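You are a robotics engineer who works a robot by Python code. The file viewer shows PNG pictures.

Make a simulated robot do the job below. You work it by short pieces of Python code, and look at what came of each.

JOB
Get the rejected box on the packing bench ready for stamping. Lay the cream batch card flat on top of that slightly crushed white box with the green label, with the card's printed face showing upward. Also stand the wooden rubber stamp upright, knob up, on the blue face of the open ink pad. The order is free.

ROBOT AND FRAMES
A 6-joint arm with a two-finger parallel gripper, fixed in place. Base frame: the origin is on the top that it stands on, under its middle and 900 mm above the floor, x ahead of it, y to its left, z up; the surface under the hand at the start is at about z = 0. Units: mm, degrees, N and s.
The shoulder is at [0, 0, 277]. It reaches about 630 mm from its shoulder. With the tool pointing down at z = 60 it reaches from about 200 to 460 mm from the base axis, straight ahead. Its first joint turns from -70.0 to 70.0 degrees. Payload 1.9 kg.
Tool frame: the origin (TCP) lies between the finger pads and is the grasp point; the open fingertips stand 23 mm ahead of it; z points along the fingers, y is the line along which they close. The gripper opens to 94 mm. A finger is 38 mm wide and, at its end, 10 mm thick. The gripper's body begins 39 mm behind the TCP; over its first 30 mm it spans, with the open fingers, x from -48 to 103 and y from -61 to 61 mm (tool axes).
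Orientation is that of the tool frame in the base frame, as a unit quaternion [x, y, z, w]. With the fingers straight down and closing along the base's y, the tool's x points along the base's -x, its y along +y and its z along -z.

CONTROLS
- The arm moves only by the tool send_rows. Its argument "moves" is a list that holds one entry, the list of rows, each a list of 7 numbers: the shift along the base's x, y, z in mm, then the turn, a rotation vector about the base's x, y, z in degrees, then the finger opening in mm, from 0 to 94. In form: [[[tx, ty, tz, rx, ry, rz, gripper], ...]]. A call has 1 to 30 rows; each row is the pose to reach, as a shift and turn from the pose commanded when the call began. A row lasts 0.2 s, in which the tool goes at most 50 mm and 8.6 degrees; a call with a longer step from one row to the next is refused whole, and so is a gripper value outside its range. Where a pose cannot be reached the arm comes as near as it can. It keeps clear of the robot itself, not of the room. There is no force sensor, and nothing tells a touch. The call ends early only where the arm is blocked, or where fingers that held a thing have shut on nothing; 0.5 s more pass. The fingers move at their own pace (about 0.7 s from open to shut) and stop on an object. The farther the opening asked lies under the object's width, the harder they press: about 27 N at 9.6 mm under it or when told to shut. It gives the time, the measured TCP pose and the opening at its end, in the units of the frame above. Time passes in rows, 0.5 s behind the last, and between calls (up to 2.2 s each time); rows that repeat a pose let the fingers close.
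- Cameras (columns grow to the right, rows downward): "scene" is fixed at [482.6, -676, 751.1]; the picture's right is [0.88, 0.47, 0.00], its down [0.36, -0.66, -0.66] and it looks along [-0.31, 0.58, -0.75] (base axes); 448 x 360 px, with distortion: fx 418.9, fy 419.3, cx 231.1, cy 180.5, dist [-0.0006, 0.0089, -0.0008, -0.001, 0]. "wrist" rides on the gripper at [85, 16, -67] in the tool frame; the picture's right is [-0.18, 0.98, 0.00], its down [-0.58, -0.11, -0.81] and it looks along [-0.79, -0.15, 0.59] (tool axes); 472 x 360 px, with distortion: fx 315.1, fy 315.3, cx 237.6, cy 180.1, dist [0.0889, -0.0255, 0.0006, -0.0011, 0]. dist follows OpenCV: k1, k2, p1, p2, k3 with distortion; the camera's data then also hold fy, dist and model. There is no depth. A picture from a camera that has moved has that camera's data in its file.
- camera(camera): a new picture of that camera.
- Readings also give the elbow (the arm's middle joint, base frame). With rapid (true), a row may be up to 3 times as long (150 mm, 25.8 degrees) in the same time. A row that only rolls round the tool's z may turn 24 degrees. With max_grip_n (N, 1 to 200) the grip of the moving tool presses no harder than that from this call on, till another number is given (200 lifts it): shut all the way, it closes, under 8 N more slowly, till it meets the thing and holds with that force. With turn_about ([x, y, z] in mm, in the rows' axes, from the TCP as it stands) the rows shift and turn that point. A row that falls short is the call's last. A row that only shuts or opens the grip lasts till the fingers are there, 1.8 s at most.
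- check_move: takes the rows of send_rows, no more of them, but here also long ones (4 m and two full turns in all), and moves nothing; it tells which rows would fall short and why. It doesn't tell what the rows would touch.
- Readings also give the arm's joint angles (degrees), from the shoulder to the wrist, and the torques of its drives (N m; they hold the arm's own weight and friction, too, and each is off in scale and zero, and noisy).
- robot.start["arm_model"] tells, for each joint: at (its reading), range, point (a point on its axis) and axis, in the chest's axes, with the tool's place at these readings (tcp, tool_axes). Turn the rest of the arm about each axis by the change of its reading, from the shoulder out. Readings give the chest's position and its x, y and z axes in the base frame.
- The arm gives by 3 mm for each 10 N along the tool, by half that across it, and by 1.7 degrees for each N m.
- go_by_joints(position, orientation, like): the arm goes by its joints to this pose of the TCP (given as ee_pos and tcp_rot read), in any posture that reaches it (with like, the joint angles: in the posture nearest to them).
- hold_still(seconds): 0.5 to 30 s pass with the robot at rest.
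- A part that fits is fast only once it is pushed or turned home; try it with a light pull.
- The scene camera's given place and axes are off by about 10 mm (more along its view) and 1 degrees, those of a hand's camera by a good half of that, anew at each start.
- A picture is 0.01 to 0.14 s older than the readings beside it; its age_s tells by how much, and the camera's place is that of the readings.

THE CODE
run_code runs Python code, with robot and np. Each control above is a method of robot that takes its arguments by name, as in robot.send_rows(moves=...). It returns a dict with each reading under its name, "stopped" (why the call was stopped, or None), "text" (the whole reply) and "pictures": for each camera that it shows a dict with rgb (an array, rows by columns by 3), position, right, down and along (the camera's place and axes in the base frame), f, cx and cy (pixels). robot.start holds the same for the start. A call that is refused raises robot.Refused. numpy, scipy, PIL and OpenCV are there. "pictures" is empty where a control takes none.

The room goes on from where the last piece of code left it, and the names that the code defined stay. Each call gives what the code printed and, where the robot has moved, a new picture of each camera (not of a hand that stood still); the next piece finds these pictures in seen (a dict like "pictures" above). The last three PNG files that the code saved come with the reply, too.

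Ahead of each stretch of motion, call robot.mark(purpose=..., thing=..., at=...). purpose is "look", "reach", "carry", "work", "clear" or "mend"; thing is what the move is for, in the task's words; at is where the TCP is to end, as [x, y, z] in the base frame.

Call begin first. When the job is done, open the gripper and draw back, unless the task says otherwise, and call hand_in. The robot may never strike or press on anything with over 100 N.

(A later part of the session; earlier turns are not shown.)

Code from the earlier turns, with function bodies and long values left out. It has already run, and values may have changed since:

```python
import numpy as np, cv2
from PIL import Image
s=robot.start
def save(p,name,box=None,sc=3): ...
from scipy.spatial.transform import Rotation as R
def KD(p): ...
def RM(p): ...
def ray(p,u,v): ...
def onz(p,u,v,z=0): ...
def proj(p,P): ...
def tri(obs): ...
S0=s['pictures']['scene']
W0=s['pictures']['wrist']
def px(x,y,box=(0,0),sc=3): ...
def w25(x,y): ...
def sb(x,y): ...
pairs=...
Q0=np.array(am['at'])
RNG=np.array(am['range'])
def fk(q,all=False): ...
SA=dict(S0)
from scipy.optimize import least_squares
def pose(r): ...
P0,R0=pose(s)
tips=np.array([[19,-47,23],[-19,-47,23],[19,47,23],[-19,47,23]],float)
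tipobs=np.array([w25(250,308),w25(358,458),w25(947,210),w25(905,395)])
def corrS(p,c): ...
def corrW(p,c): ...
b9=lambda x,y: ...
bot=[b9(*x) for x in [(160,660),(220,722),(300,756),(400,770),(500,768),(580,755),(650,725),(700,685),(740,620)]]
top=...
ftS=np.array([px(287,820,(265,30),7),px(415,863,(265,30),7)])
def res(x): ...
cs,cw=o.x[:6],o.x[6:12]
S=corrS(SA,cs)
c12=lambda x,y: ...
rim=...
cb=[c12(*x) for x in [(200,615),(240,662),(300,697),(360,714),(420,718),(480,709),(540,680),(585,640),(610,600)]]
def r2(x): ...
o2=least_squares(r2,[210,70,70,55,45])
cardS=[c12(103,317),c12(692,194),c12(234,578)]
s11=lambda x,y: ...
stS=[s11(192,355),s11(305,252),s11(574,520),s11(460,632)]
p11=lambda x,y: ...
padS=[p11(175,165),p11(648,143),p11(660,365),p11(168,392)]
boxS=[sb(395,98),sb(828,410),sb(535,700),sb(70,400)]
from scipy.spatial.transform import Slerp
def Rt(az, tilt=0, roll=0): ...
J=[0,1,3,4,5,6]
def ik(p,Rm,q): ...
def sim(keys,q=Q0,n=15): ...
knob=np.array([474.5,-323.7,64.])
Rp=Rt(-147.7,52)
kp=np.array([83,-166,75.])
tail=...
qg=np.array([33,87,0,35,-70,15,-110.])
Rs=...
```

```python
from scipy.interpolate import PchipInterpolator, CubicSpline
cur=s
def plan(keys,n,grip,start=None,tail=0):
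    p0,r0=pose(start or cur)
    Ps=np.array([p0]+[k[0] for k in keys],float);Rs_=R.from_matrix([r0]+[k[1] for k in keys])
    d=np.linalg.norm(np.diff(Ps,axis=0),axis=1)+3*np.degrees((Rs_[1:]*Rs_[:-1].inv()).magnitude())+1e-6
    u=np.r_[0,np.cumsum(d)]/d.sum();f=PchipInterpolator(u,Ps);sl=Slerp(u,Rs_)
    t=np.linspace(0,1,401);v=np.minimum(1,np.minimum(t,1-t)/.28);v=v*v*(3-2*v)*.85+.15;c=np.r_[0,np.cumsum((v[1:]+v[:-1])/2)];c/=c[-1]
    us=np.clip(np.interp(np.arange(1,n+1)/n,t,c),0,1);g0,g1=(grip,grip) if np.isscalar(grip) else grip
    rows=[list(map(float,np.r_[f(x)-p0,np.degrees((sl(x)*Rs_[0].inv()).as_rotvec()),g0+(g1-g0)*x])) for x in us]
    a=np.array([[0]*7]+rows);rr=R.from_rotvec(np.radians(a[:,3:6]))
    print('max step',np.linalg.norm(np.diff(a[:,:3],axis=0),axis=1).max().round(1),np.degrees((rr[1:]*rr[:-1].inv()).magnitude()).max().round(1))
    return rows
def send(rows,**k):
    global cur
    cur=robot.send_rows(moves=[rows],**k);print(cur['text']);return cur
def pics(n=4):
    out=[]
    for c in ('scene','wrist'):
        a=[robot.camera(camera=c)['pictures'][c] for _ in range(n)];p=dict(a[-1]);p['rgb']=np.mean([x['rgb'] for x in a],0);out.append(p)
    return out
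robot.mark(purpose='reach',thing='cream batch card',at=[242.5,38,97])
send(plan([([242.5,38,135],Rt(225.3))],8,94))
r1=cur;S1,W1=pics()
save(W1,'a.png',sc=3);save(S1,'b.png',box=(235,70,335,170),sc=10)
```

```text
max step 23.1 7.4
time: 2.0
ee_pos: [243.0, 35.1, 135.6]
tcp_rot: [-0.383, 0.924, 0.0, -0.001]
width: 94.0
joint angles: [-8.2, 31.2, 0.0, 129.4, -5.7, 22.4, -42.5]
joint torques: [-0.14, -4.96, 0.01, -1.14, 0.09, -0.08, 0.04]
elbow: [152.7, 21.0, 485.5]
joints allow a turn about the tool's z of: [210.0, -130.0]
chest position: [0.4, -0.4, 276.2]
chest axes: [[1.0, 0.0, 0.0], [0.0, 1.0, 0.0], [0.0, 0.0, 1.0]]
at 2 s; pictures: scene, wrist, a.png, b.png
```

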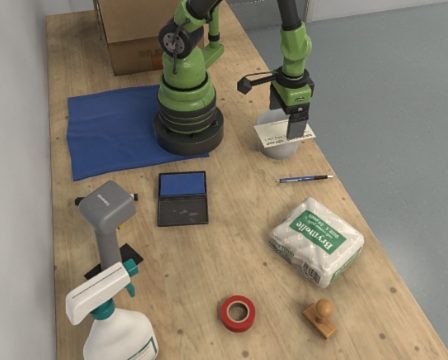

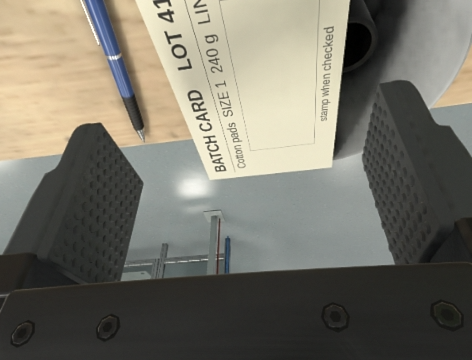

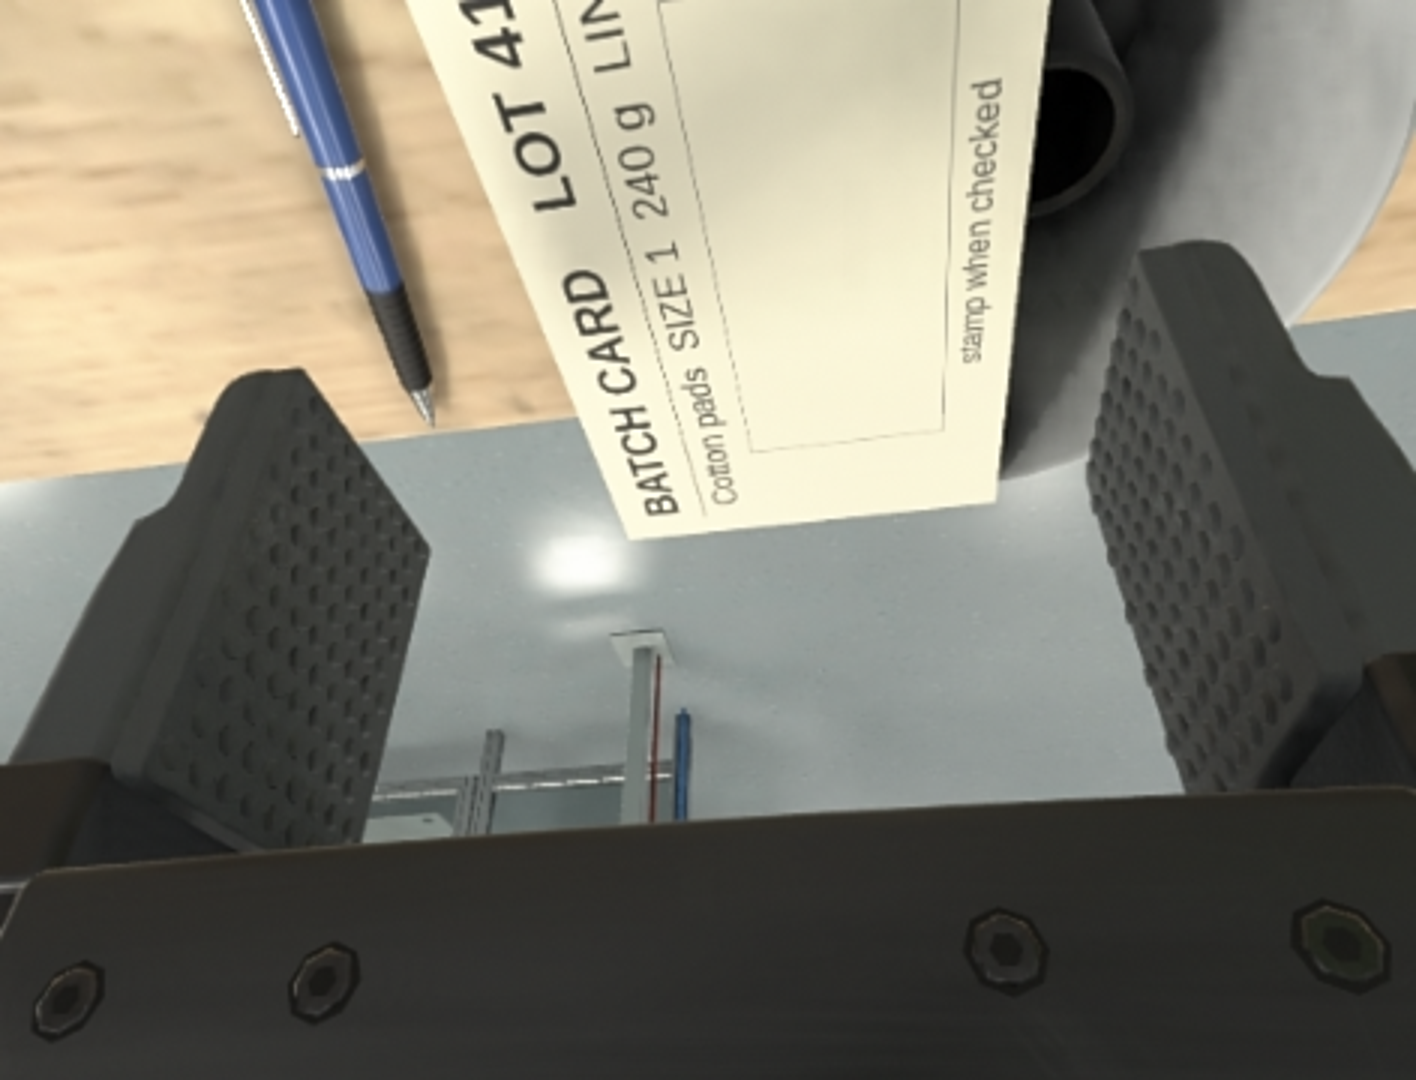

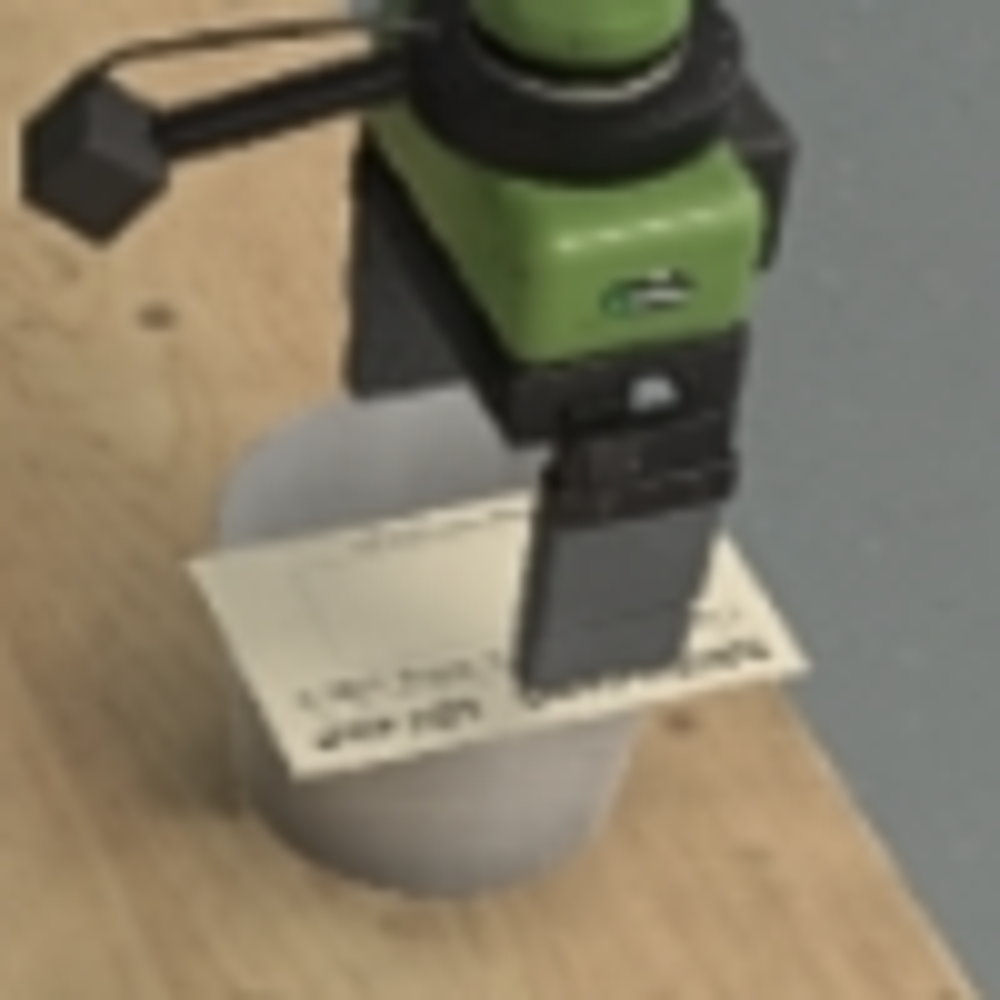

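```python
P1,R1=pose(r1)
d10=lambda x,y:px(x,y,(235,70),10)
# shared marks: (wrist picture, wrist px, scene px, known z)
marks={n:(W0,a,b,0 if n.startswith('knot') else None) for n,(a,b) in pairs.items()}
marks['pen']=(W1,px(433,426),px(1000,528),4.5)
marks['pengrip']=(W1,px(383,288),px(672,783,(230,80),8),5.5)
cardW=[(W1,1,px(996,500)),(W1,3,px(630,540))]
cardS=[c12(103,317),c12(692,194),c12(234,578),d10(812,667)]
fts=[(P0,R0,ftS),(P1,R1,np.array([d10(518,692),d10(682,660)]))]
def cardpts(c):
    e=np.array([np.cos(np.radians(c[3])),np.sin(np.radians(c[3])),0]);f=np.array([-e[1],e[0],0])
    return np.array([c[:3]+a*e*c[4]/2+b*f*c[5]/2 for a,b in [(-1,1),(1,1),(-1,-1),(1,-1)]])
edgeW=[(px(405,0),2,3),(px(1051,0),0,1)]
def res(x):
    cs,cw=x[:6],x[6:12];rb,hb,hw,tz=x[12:16];c=x[16:22]
    S=corrS(S0,cs);W=corrW(W0,cw);r=[]
    r+=list(cs[:3]/7)+list(cs[3:]/.6)+list(cw[:3]/3.5)+list(cw[3:]/.35)+[(hw-18)/1.,(tz-22)/2]
    r+=[(np.linalg.norm(onz(S,*u,0.5)[:2])-rb)/2.5 for u in bot]
    r+=[(np.linalg.norm(onz(S,*u,hb)[:2])-rb)/2.5 for u in top]
    for P_,R_,f_ in fts: r+=list(((proj(S,np.array([[19,-54,tz-1.5],[-19,-54,tz-1.5]])@R_.T+P_)-f_)/.8).ravel())
    t=tips.copy();t[:,0]*=hw/19;t[:,2]=tz
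    r+=list(((proj(W,t@R0.T+P0)-tipobs)/3).ravel())
    C=cardpts(c);r+=list(((proj(S,C)-cardS)/.4).ravel())
    for Wp,i,u in cardW: r+=list((proj(corrW(Wp,cw),C[i])[0]-u)/.7)
    for u,i,j in edgeW:
        X=onz(corrW(W1,cw),*u,c[2]);e=(C[j]-C[i])/np.linalg.norm(C[j]-C[i]);r.append(np.cross(e,X-C[i])[2]/.4)
    for i,(n,(Wp,a,b,z)) in enumerate(marks.items()):
        X=x[22+3*i:25+3*i]
        r+=list((proj(corrW(Wp,cw),X)[0]-a)/1.5)+list((proj(S,X)[0]-b)/.5)
        if z is not None: r.append((X[2]-z)/1.)
    return np.array(r)
def ba():
    x0=np.r_[np.zeros(12),90,40,19,22,242,38,79,45.3,127,76,np.concatenate([tri([(Wp,*a),(S0,*b)])[0] for Wp,a,b,z in marks.values()])]
    o=least_squares(res,x0);np.set_printoptions(precision=2);sd=np.sqrt(np.diag(np.linalg.inv(o.jac.T@o.jac)))
    print(o.x[:16]);print('card',o.x[16:22],sd[15:22]);print(dict(zip(marks,o.x[22:].reshape(-1,3))));print(o.fun);return o
o=ba();cs,cw=o.x[:6],o.x[6:12];S=corrS(SA,cs);card=o.x[16:22]
print(R1.T@(card[:3]-P1),np.degrees(np.arctan2(R1[1,0],R1[0,0])), fk(np.array(r1['joint angles']))[0])
print(W1['position'],R1.T@(W1['position']-P1),R0.T@(W0['position']-P0))
```

```text
[-12.79   4.29  -5.93   0.04  -0.74  -0.41  -0.84  -6.87   1.35  -0.3   -0.43   0.25  86.92  46.42  18.17  23.06]
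card [241.08  43.27  76.31  45.04 128.64  75.86] [1.14 0.66 0.82 1.   0.31 1.12 0.68]
{'lab1': array([ 352.22, -185.22,   52.06]), 'lab2': array([ 368.43, -136.91,   60.1 ]), 'lab4': array([ 446.84, -218.44,   64.65]), 'knot1': array([423.09, -19.21,   0.01]), 'knot2': array([ 579.62, -192.51,   -0.23]), 'pen': array([381.59,  32.18,   4.8 ]), 'pengrip': array([342.49,   4.2 ,   5.37])}
[-1.83  0.61 -0.85  0.06 -1.23 -0.68 -0.24 -1.96  0.38 -0.87 -1.23  0.7   0.17  0.53  0.64  0.32 -0.6  -1.61 -1.29 -0.13  0.45  0.49  0.22  0.64
  0.26  0.45 -0.33 -0.51  0.05  0.61  0.18 -0.12  0.39 -0.12 -0.58 -0.29 -0.22  0.29 -0.07 -0.45 -0.64 -0.6   0.23  0.19  0.18 -0.04 -0.44 -0.03
 -0.18  0.17 -0.08 -0.16  1.09  0.78 -0.17 -1.04 -0.31  0.3   0.27 -0.15  0.36 -0.35  0.65 -0.04  0.04  0.04 -0.07 -0.    0.03  0.03 -0.06  0.01
  0.24  0.27 -0.27  0.06  0.18  0.16 -0.19  0.1   0.01  0.25  0.87 -0.29 -0.   -0.23 -0.06 -1.1   0.71 -0.35  0.3  -0.23 -0.4   0.39 -0.48 -0.13]
[-4.54  7.09 59.29] -134.9717341869884 [242.5   34.45 134.13]
[172.1 -14.1 203.3] [ 85.04  15.44 -67.53] [ 84.73  15.2  -67.64]
at 2 s; pictures: none, as the robot has not moved
```

```python
robot.mark(purpose='reach',thing='cream batch card',at=[241,43,93.5])
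send(plan([([241,43.5,118],Rt(225.1)),([241,43.5,93.5],Rt(225.1))],5,94))
r2_=cur;S2,W2=pics()
P2,R2=pose(cur);print(R2.T@(card[:3]-P2), proj(corrW(W2,cw),cardpts(card))*3+1)
save(W2,'a.png',sc=3);save(S2,'b.png',box=(235,70,335,170),sc=10)
```

```text
max step 11.5 0.1
time: 3.5
ee_pos: [240.8, 45.6, 92.7]
tcp_rot: [-0.383, 0.924, 0.0, 0.0]
width: 94.0
joint angles: [-10.9, 41.1, 0.0, 129.5, -2.4, 10.8, -37.1]
joint torques: [-0.52, -5.09, 0.05, -0.6, 0.09, -0.11, 0.09]
elbow: [183.8, 35.0, 456.7]
joints allow a turn about the tool's z of: [210.0, -140.0]
chest position: [0.4, -0.4, 276.2]
chest axes: [[1.0, 0.0, 0.0], [0.0, 1.0, 0.0], [0.0, 0.0, 1.0]]
[ 1.45 -1.84 16.39] [[1086.97 -317.5 ]
 [ 980.45  683.83]
 [ -31.25  -74.84]
 [ 550.8   719.35]]
at 3 s; pictures: scene, wrist, a.png, b.png
```

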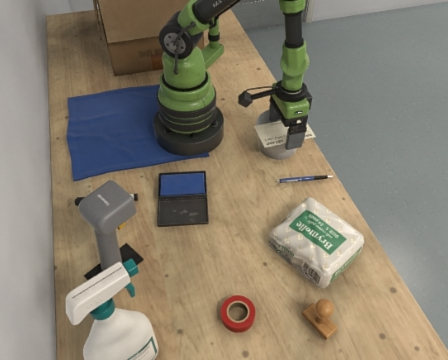

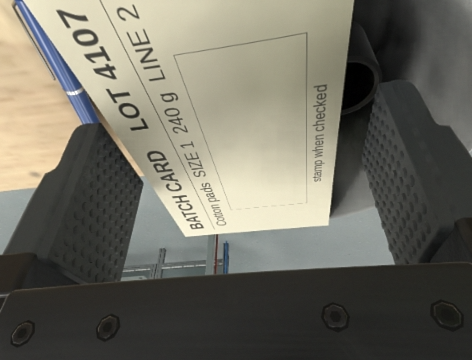

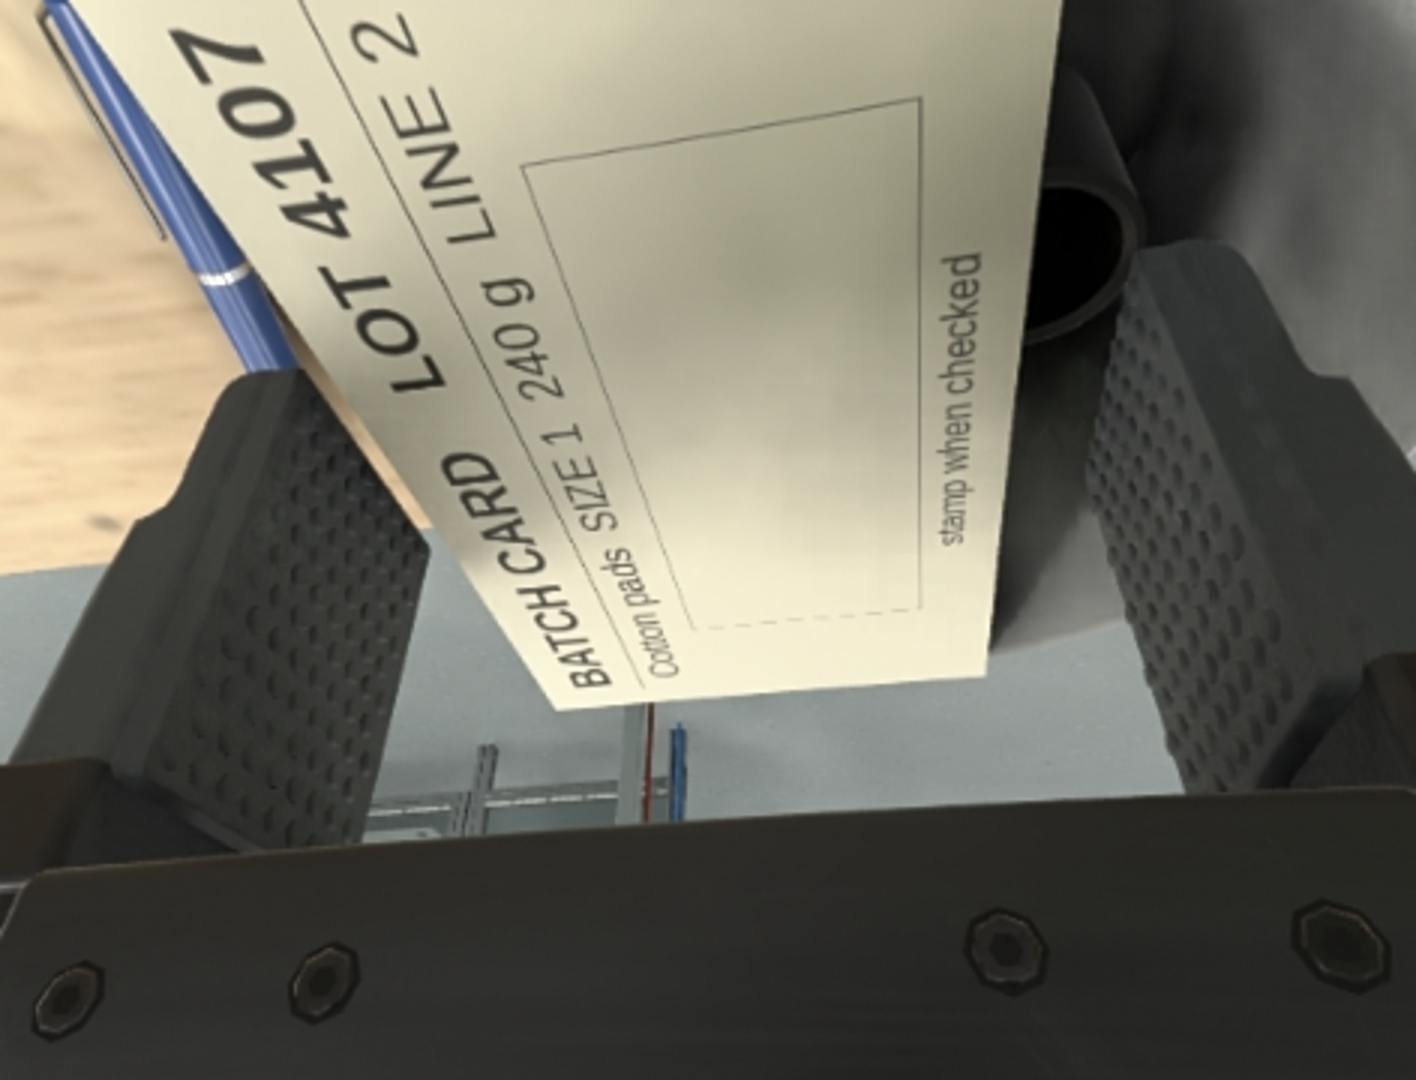

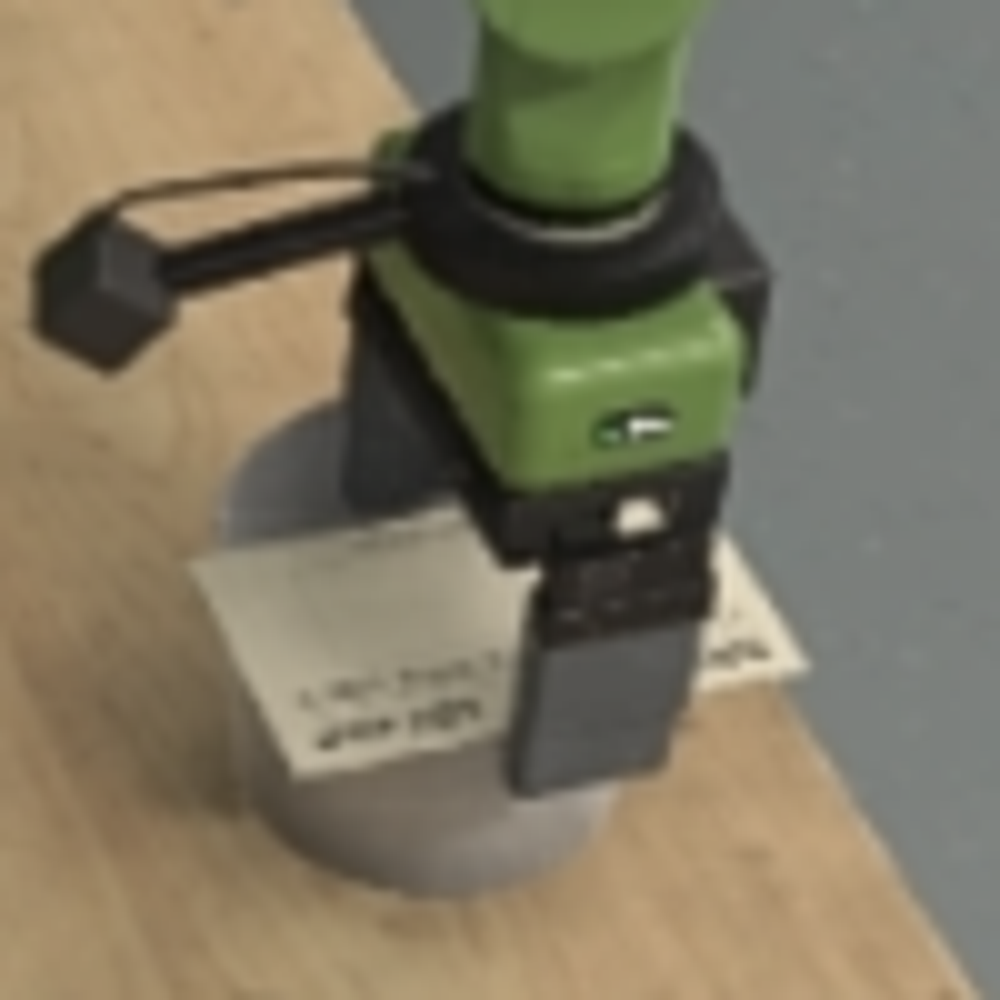

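```python
cardW+= [(W2,1,px(986,676)),(W2,3,px(556,711))]
fts.append((P2,R2,np.array([d10(510,799),d10(668,767)])))
o=ba();cs,cw=o.x[:6],o.x[6:12];S=corrS(SA,cs);card=o.x[16:22]
print(R2.T@(card[:3]-P2))
for a,b in [((996,500),(986,676)),((630,540),(556,711)),((943,430),(920,608)),((751,452),(693,630))]:
    X,e=tri([(corrW(W1,cw),*px(*a)),(corrW(W2,cw),*px(*b))]);print(X,e,R2.T@(X-P2))
for u in [(76,0),(556,711),(1063,0),(986,676)]: print(R2.T@(onz(corrW(W2,cw),*px(*u),card[2])-P2))
```

```text
[-13.52   3.4   -5.64   0.08  -0.8   -0.42  -1.01  -6.24  -0.22  -0.35  -0.58   0.19  86.96  46.42  18.34  22.71]
card [241.1   44.12  75.6   45.26 129.43  76.97] [1.07 0.59 0.73 0.96 0.29 1.05 0.55]
{'lab1': array([ 352.07, -185.35,   52.1 ]), 'lab2': array([ 368.35, -136.91,   60.09]), 'lab4': array([ 446.94, -218.49,   64.75]), 'knot1': array([423.17, -18.53,  -0.12]), 'knot2': array([ 579.95, -192.26,   -0.27]), 'pen': array([381.72,  32.46,   4.81]), 'pengrip': array([342.54,   4.31,   5.38])}
[-1.93  0.49 -0.81  0.13 -1.34 -0.69 -0.29 -1.78 -0.06 -0.99 -1.66  0.53  0.34  0.36  0.65  0.34 -0.57 -1.58 -1.28 -0.13  0.44  0.49  0.21  0.65
  0.28  0.45 -0.35 -0.53  0.02  0.59  0.18 -0.12  0.38 -0.14 -0.49 -0.37 -0.15  0.22 -0.03 -0.52 -0.62 -0.64 -0.51 -0.57 -1.13 -0.66  0.5   0.09
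  0.35 -0.12 -1.26 -0.02 -0.84  0.1  -0.35 -0.1   1.13  0.53  0.25 -0.3   0.46  0.65  1.18 -1.64  1.13 -1.16 -1.1   0.54 -0.66  1.62  0.05 -0.24
  0.14  0.16 -0.29 -0.    0.11  0.12 -0.19  0.02  0.23  0.27 -0.27  0.06  0.04  0.26 -0.18 -0.08 -0.12  0.12  0.85 -0.23 -0.06 -0.27 -0.04 -1.08
  0.69 -0.32  0.31 -0.2  -0.32  0.31 -0.4  -0.12]
[ 0.83 -1.26 17.1 ]
[262.13 120.97  72.91] [0.4, 0.4] [-68.4   38.17  19.79]
[319.42  65.59  71.91] [0.1, 0.1] [-69.71 -41.49  20.79]
[254.76  98.05  70.89] [0.3, 0.3] [-46.97  27.19  21.81]
[280.77  70.84  71.42] [0.4, 0.4] [-46.11 -10.44  21.28]
[ 60.44 -37.21  17.1 ]
[-62.81 -38.81  17.1 ]
[47.66 37.8  17.1 ]
[-63.41  37.88  17.1 ]
at 3 s; pictures: none, as the robot has not moved
```

```python
robot.mark(purpose='reach',thing='cream batch card',at=[241,45,91.5])
send([[0.3,-0.5,-1.5,0,0,0,84],[0.3,-0.5,-1.5,0,0,0,71]],max_grip_n=4)
r3=cur;S3,W3=pics()
save(W3,'a.png',sc=3);save(S3,'b.png',box=(235,70,335,170),sc=10)
```

```text
time: 5.5
ee_pos: [241.8, 46.2, 91.7]
tcp_rot: [-0.385, 0.923, -0.001, 0.001]
width: 75.9
joint angles: [-10.6, 41.2, 0.0, 129.4, -2.4, 10.9, -37.8]
joint torques: [-0.24, -5.27, 0.03, -0.84, 0.03, -0.02, 0.05]
elbow: [185.0, 38.6, 453.9]
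joints allow a turn about the tool's z of: [210.0, -130.0]
chest position: [0.4, -0.4, 276.2]
chest axes: [[1.0, 0.0, 0.0], [0.0, 1.0, 0.0], [0.0, 0.0, 1.0]]
at 6 s; pictures: scene, wrist, a.png, b.png
```

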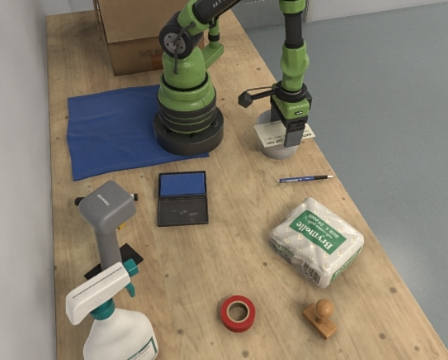

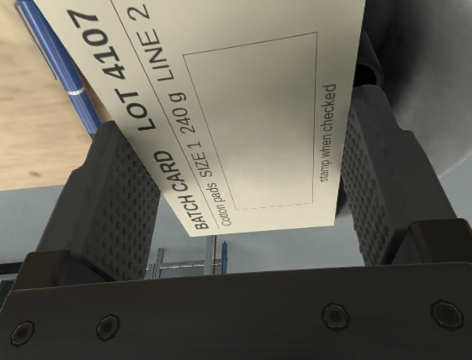

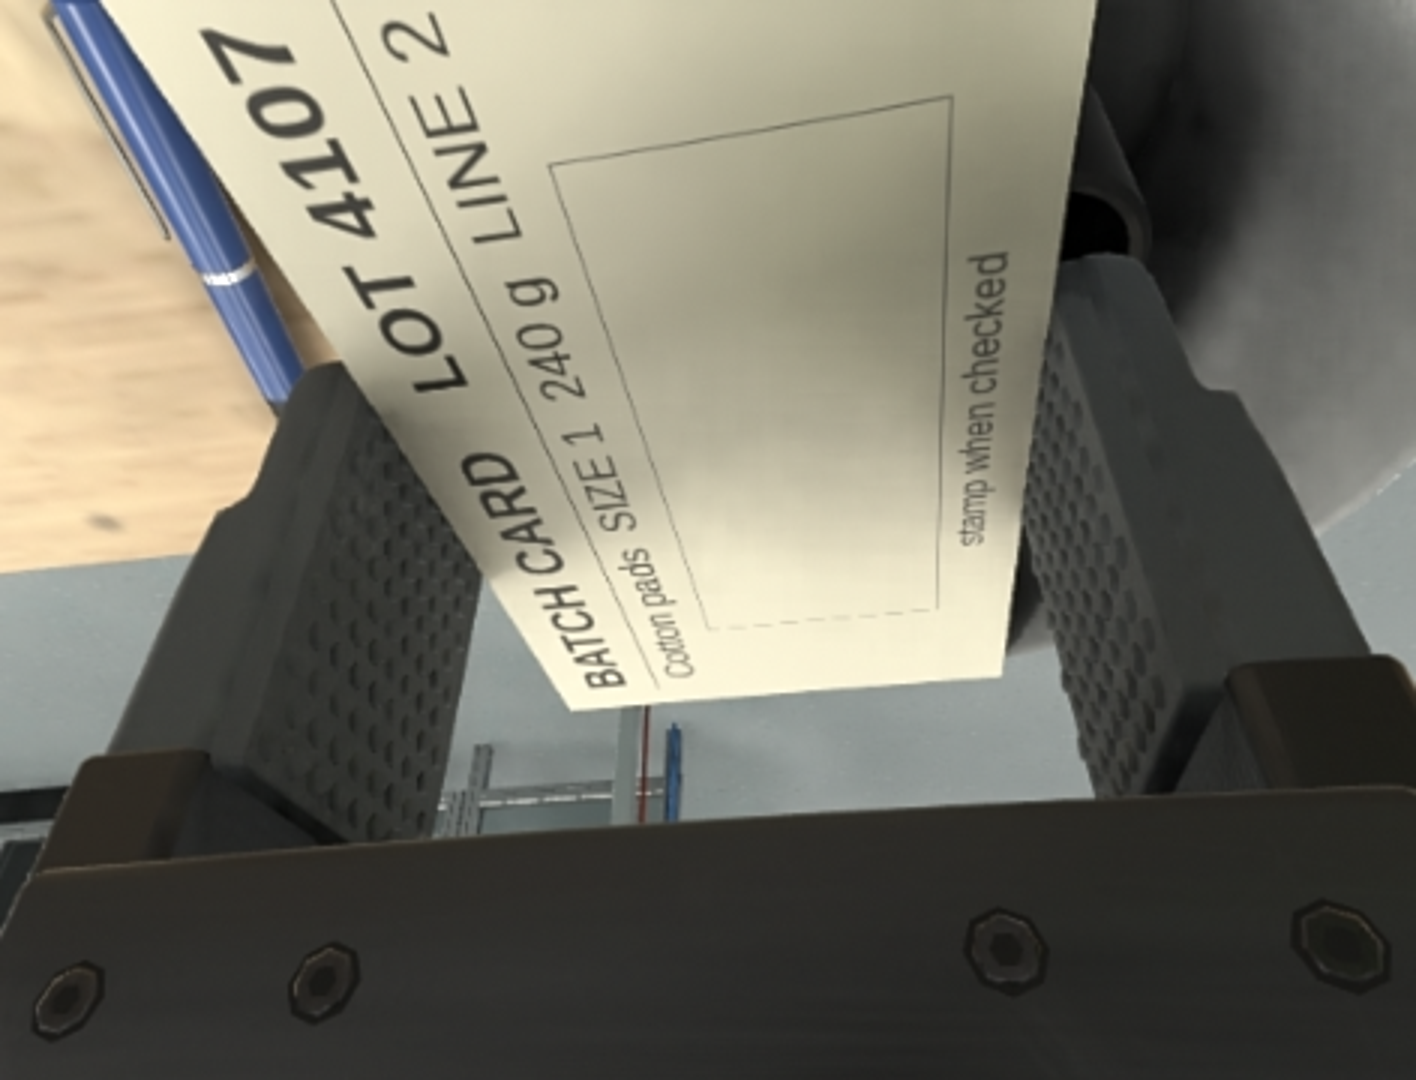

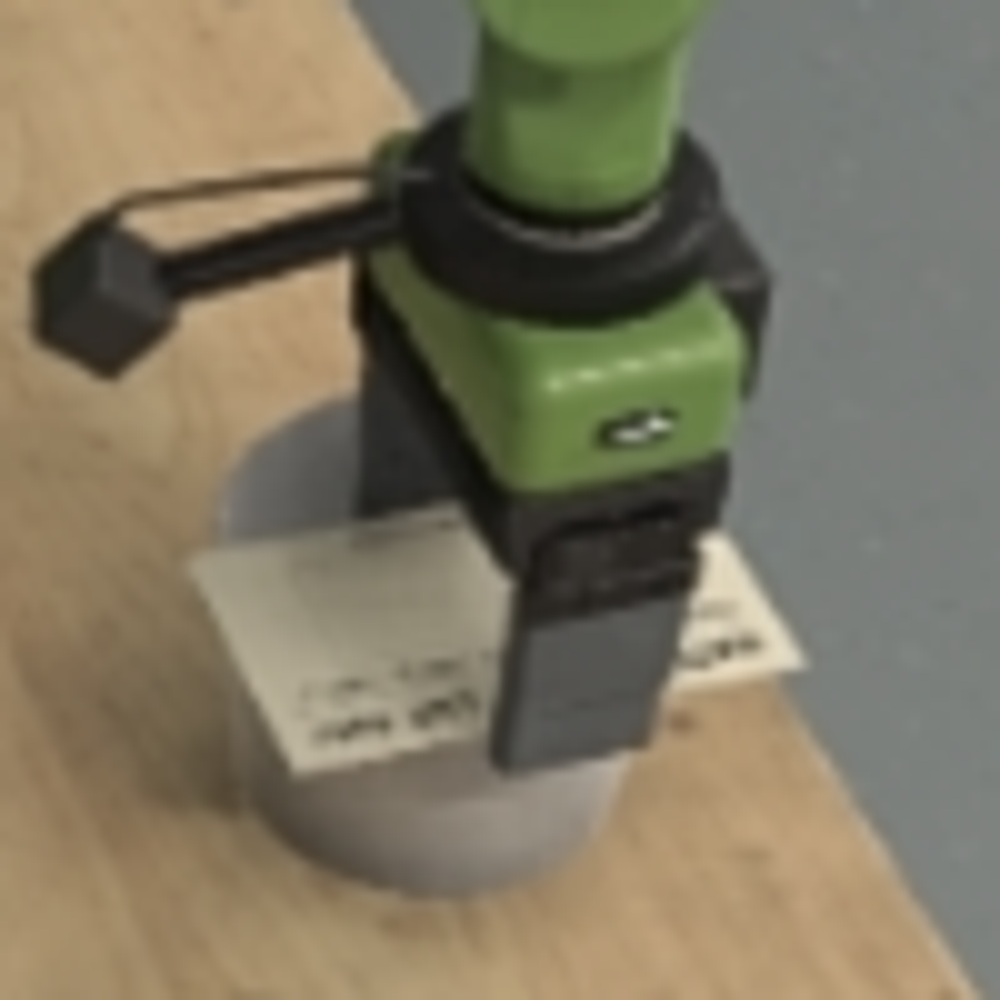

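```python
def ortho(p,c,half,z,sc=5,ang=0):
    g=np.arange(-half,half,1/sc);X,Y=np.meshgrid(g,-g);a=np.radians(ang)
    Pw=np.stack([c[0]+X*np.cos(a)-Y*np.sin(a),c[1]+X*np.sin(a)+Y*np.cos(a),np.full_like(X,z)],-1)
    cc=(Pw-p['position'])@RM(p).T;x=cc[...,0]/cc[...,2];y=cc[...,1]/cc[...,2];r2=x*x+y*y;k=p['dist']
    f=1+k[0]*r2+k[1]*r2*r2;xd=x*f+2*k[2]*x*y+k[3]*(r2+2*x*x);yd=y*f+k[2]*(r2+2*y*y)+2*k[3]*x*y
    xd[r2>1.5]=9
    return cv2.remap(np.asarray(p['rgb']).astype(np.uint8),(xd*p['f']+p['cx']).astype(np.float32),(yd*p['fy']+p['cy']).astype(np.float32),cv2.INTER_CUBIC)
def grid(im,half,sc,step=20):
    im=im.copy()
    for v in range(-half//step*step,half+1,step):
        for w in range(-half//step*step,half+1,step): cv2.drawMarker(im,(int((v+half)*sc),int((w+half)*sc)),(255,0,0),cv2.MARKER_CROSS,14 if v==w==0 else 5,1)
    return im
Wc0=corrW(W0,cw)
Image.fromarray(np.hstack([grid(ortho(p,(408,-180),90,57,4,-16),90,4) for p in (S,Wc0)])).save('a.png')
for n,a,b in [('f1',(68,70),None),('f2',(237,113),(349,160)),('f3',(332,180),(455,148)),('f4',(276,298),(541,285)),('f5',(348,337),(645,282)),('f6',(70,298),(416,487)),('f7',(102,370),(527,565)),('f8',(36,213),(320,420)),('f9',(8,105),(225,355))]:
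    if b: print(n,tri([(Wc0,*w25(*a)),(S,*sb(*b))]))
zs=np.arange(44,72,1.)
from scipy.ndimage import uniform_filter,gaussian_filter
sc_=[]
for z in zs:
    A,B=[gaussian_filter(ortho(p,(408,-180),70,z,1,-16).astype(float)[...,0],g) for p,g in((S,.5),(Wc0,1.2))]
    u=lambda x:uniform_filter(x,19);sc_.append((u(A*B)-u(A)*u(B))/np.sqrt((u(A*A)-u(A)**2+4)*(u(B*B)-u(B)**2+4)))
sc_=np.array(sc_);H=np.where(sc_.max(0)>.8,zs[sc_.argmax(0)],0);print(H[10:131:10,10:131:10].astype(int))
```

```text
f2 (array([ 359.52, -128.38,   60.89]), [0.0, 0.0])
f3 (array([ 382.12, -112.45,   61.65]), [0.5, 0.5])
f4 (array([ 416.88, -146.97,   66.36]), [0.4, 0.4])
f5 (array([ 439.17, -132.78,   64.79]), [0.8, 0.8])
f6 (array([ 409.99, -214.21,   61.82]), [0.4, 0.4])
f7 (array([ 440.47, -224.11,   64.6 ]), [0.8, 0.8])
f8 (array([ 381.9 , -204.6 ,   57.61]), [0.6, 0.6])
f9 (array([ 353.4 , -192.89,   50.73]), [0.1, 0.1])
[[59 63 63 62  0  0 58 62 63 62 62 63 61]
 [59 64  0  0  0  0  0  0  0  0 64 63  0]
 [61 62 65  0  0  0  0  0  0  0 65 67  0]
 [61 61 64 66 66 66 66 66 64 63 60  0  0]
 [ 0 60  0  0 66 66  0  0  0  0  0  0  0]
 [58 59 61  0  0 66  0  0  0  0  0  0  0]
 [ 0 58 58  0 62  0 66  0  0  0  0  0  0]
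 [ 0 57  0  0  0  0 45 65 65  0  0  0  0]
 [ 0  0 53  0 61 61 61 63 65 65 65  0  0]
 [ 0  0  0  0  0 60 61 62 64 65 65 64  0]
 [ 0  0  0  0  0  0  0 59 60 62 64 64  0]
 [ 0  0  0  0  0 44  0  0  0 59  0 51 50]
 [ 0  0  0  0  0  0  0  0  0 66  0  0 48]]
at 6 s; pictures: a.png
```

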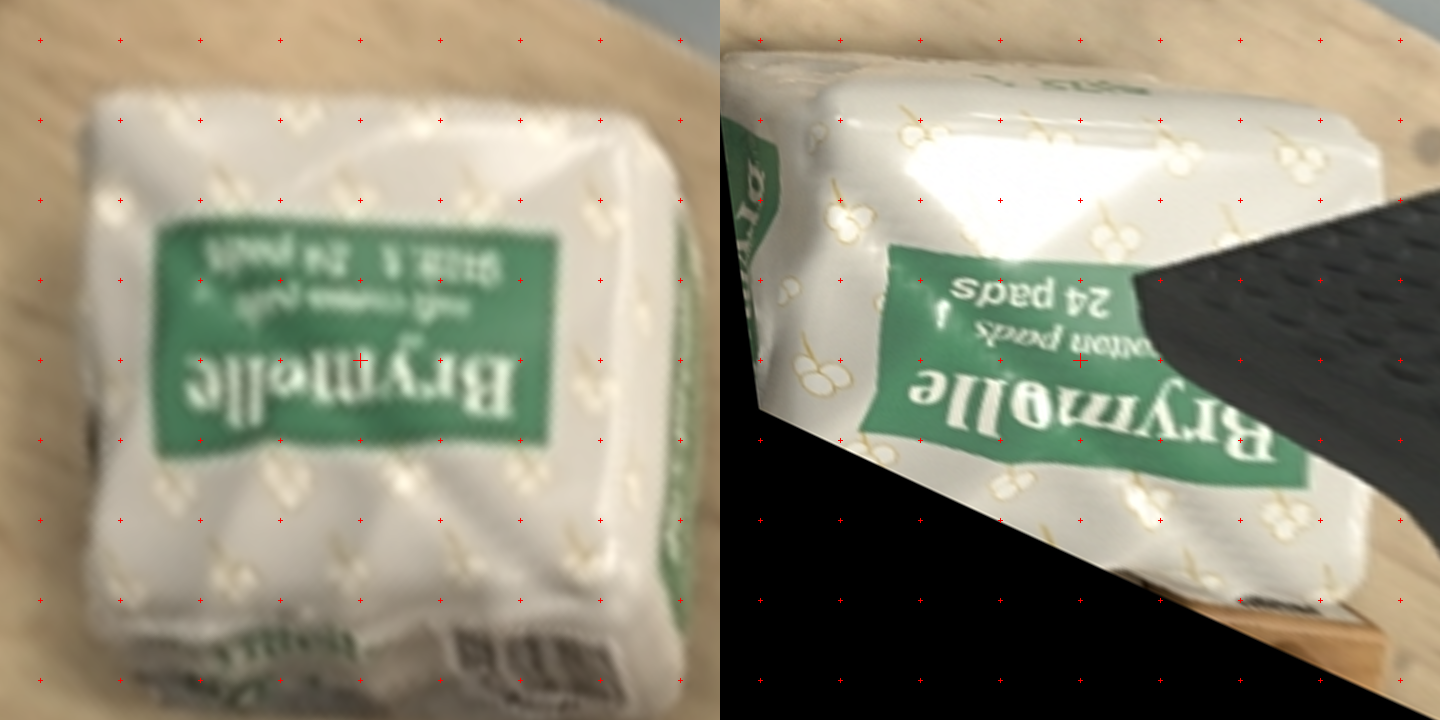

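```python
robot.mark(purpose='carry',thing='cream batch card',at=[412,-178,90])
rows=plan([([243,44,118],Rt(225.3)),([320,-65,138],Rt(194)),([407,-172,122],Rt(164)),([412,-178,106],Rt(162))],16,71)
print(robot.check_move(moves=[rows])['text'])
send(rows)
r4=cur;S4,W4=pics();P4,R4=pose(cur)
save(W4,'a.png',sc=3);save(S4,'b.png',box=(260,160,390,300),sc=7)
```

```text
max step 30.3 5.7
every row is in reach
time: 9.2
ee_pos: [412.1, -180.9, 105.8]
tcp_rot: [0.155, 0.988, 0.004, 0.002]
width: 76.0
joint angles: [23.9, 72.8, 0.0, 40.5, -21.9, 78.8, -28.4]
joint torques: [-0.28, -8.43, 0.02, -3.11, 0.03, -0.04, 0.07]
elbow: [232.7, -100.9, 329.6]
joints allow a turn about the tool's z of: [200.0, -140.0]
chest position: [0.4, -0.4, 276.2]
chest axes: [[1.0, 0.0, 0.0], [0.0, 1.0, 0.0], [0.0, 0.0, 1.0]]
at 9 s; pictures: scene, wrist, a.png, b.png
```

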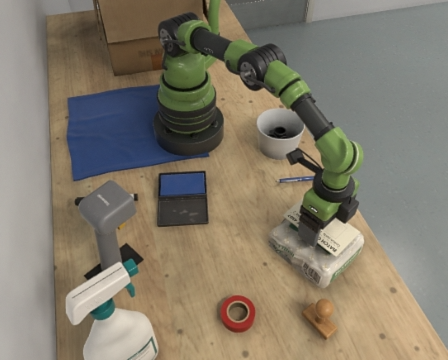

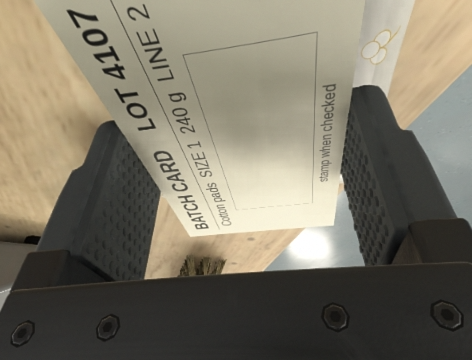

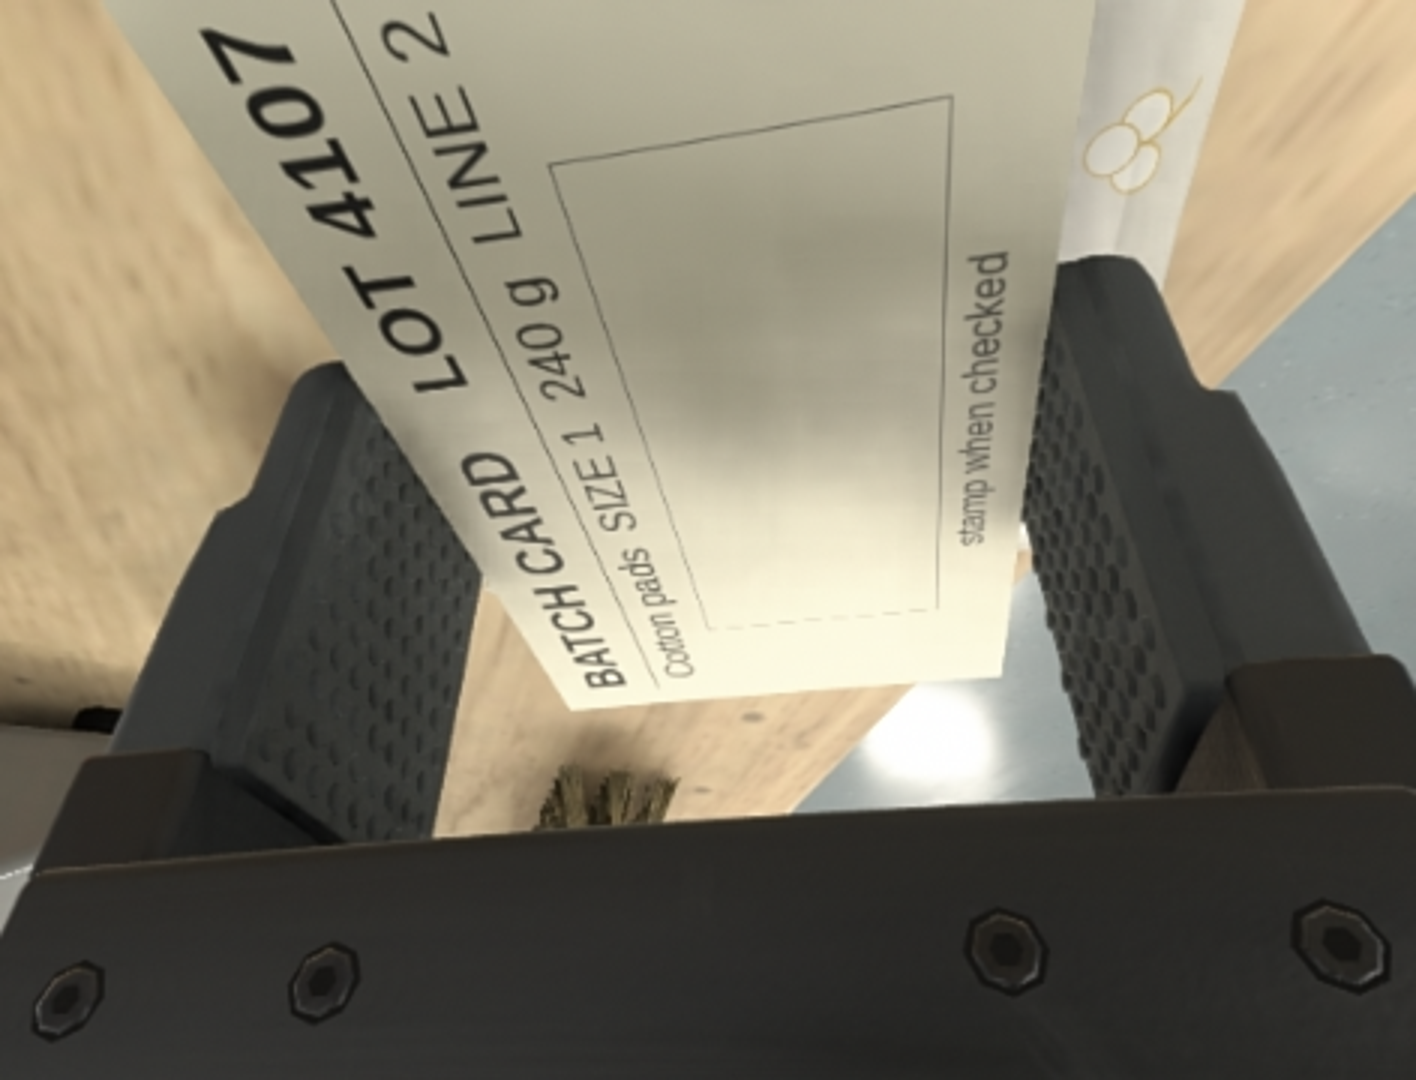

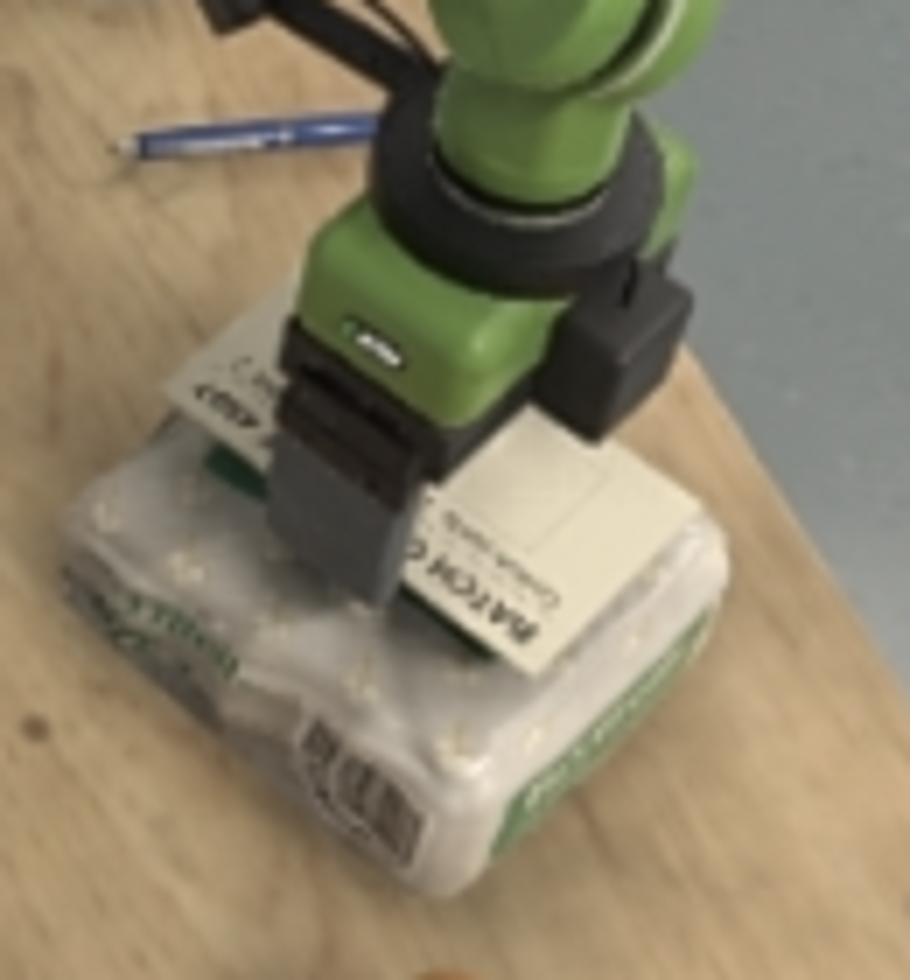

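```python
print(tri([(corrW(W4,cw),*px(1126,143)),(Wc0,*w25(348,337)),(S,*sb(645,282))]))
e7=lambda x,y:px(x,y,(260,160),7)
ct=np.array([[63.5,-38,17],[-63.5,-38,17],[-63.5,38,17]])@R4.T+P4
print(proj(S,ct),[e7(162,388),e7(536,678),e7(703,508)])
print(R4[:,2])
```

```text
(array([ 432.9 , -127.51,   57.38]), [14.9, 10.7, 6.6])
[[282.71 216.93]
 [335.98 258.23]
 [360.27 233.54]] [(282.7142857142857, 215.0), (336.1428571428571, 256.42857142857144), (360.0, 232.14285714285714)]
[ 0.01  0.01 -1.  ]
at 9 s; pictures: none, as the robot has not moved
```

```python
print(tri([(corrW(W4,cw),*px(1126,143)),(S,*sb(553,208))]),tri([(corrW(W4,cw),*px(1126,143)),(Wc0,*w25(343,265))]))
res_old=res
heldS=np.array([e7(162,388),e7(536,678),e7(703,508)])
def res2(x):
    r=list(res_old(x[:-5]));cs,cw=x[:6],x[6:12];S=corrS(S0,cs);W=corrW(W4,cw);L,Wd=x[20:22];xt,zt=x[-5:-3]
    ct=np.array([[xt+L/2,-Wd/2,zt],[xt-L/2,-Wd/2,zt],[xt-L/2,Wd/2,zt]])@R4.T+P4
    r+=list(((proj(S,ct)-heldS)/.5).ravel())+list(((proj(W,ct[1:])-[px(571,711),px(1002,675)])/1.).ravel())+[(Wd-76.2)/.3]
    X=x[-3:];r+=list((proj(W,X)[0]-px(1126,143))/3)+list((proj(S,X)[0]-sb(553,208))/.7)
    return np.array(r)
o5=least_squares(res2,np.r_[o.x,0,17,410,-122,62]);print(o5.x[:22],o5.x[22:-5].reshape(-1,3),o5.x[-5:]);print(o5.fun)
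Sn=corrS(SA,o5.x[:6]);print(tri([(corrW(W0,o5.x[6:12]),*w25(276,298)),(Sn,*sb(541,285))]))
```

```text
(array([ 410.77, -123.8 ,   65.5 ]), [2.0, 2.0]) (array([ 413.46, -124.45,   58.87]), [0.4, 0.4])
[-16.41  -0.52  -5.79   0.18  -0.79  -0.68  -0.56  -6.14  -0.04  -0.41  -0.28   0.06  86.76  47.14  18.27  23.   240.9   43.59  75.96  45.03 128.79
  76.37] [[ 351.28 -186.3    51.41]
 [ 367.81 -137.75   59.45]
 [ 446.08 -220.     64.05]
 [ 423.03  -19.55   -0.24]
 [ 579.26 -194.59   -0.44]
 [ 381.77   31.41    4.8 ]
 [ 342.43    3.45    5.37]] [   2.93   16.46  410.34 -124.85   65.06]
[-2.34 -0.07 -0.83  0.3  -1.32 -1.13 -0.16 -1.75 -0.01 -1.17 -0.8   0.16  0.27  0.5   0.74  0.32 -0.67 -1.75 -1.48 -0.34  0.25  0.33  0.14  0.84
  0.42  0.55 -0.29 -0.52  0.02  0.6   0.22 -0.04  0.57  0.06  0.09 -0.61  0.41 -0.11  0.28 -0.57 -0.4  -0.72 -0.24 -0.62 -0.95 -0.74  0.76  0.08
  0.61 -0.21 -1.15 -0.37 -0.56 -0.2   0.09 -0.12  0.75  0.74  0.48 -0.93 -0.2   0.29  1.15 -1.87  1.51 -1.42 -1.46  0.83 -0.66  1.8  -0.22  0.25
  0.01  0.01 -0.01 -0.   -0.05 -0.06  0.1  -0.01  0.08  0.09 -0.09  0.02 -0.11  0.3  -0.13 -0.26 -0.24 -0.12  1.02 -0.18 -0.19 -0.44 -0.04 -1.06
  0.68 -0.31  0.3  -0.22 -0.35  0.35 -0.44 -0.13 -1.48  0.58 -0.3   0.56  0.32 -0.35  0.34  0.21 -0.34  0.25  0.58  0.76  0.45 -0.99  0.72]
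(array([ 416.35, -148.09,   65.74]), [0.2, 0.2])
at 9 s; pictures: none, as the robot has not moved
```

```python
cs,cw=o5.x[:6],o5.x[6:12];S=Sn
robot.mark(purpose='carry',thing='cream batch card',at=[413,-180,89.5])
send(plan([(P4+[1,1,-16.3],R4)],4,71))
r5=cur;S5,W5=pics();P5,R5=pose(cur)
save(W5,'a.png',sc=2);save(S5,'b.png',box=(260,160,390,300),sc=7)
```

```text
max step 5.4 0.0
time: 10.3
ee_pos: [412.4, -178.4, 89.2]
tcp_rot: [0.155, 0.988, 0.004, 0.002]
width: 76.0
joint angles: [23.6, 75.0, 0.0, 39.8, -21.2, 76.8, -27.5]
joint torques: [-0.49, -8.51, 0.03, -3.13, 0.0, -0.03, 0.1]
elbow: [232.9, -104.3, 320.7]
joints allow a turn about the tool's z of: [200.0, -140.0]
chest position: [0.4, -0.4, 276.2]
chest axes: [[1.0, 0.0, 0.0], [0.0, 1.0, 0.0], [0.0, 0.0, 1.0]]
at 10 s; pictures: scene, wrist, a.png, b.png
```

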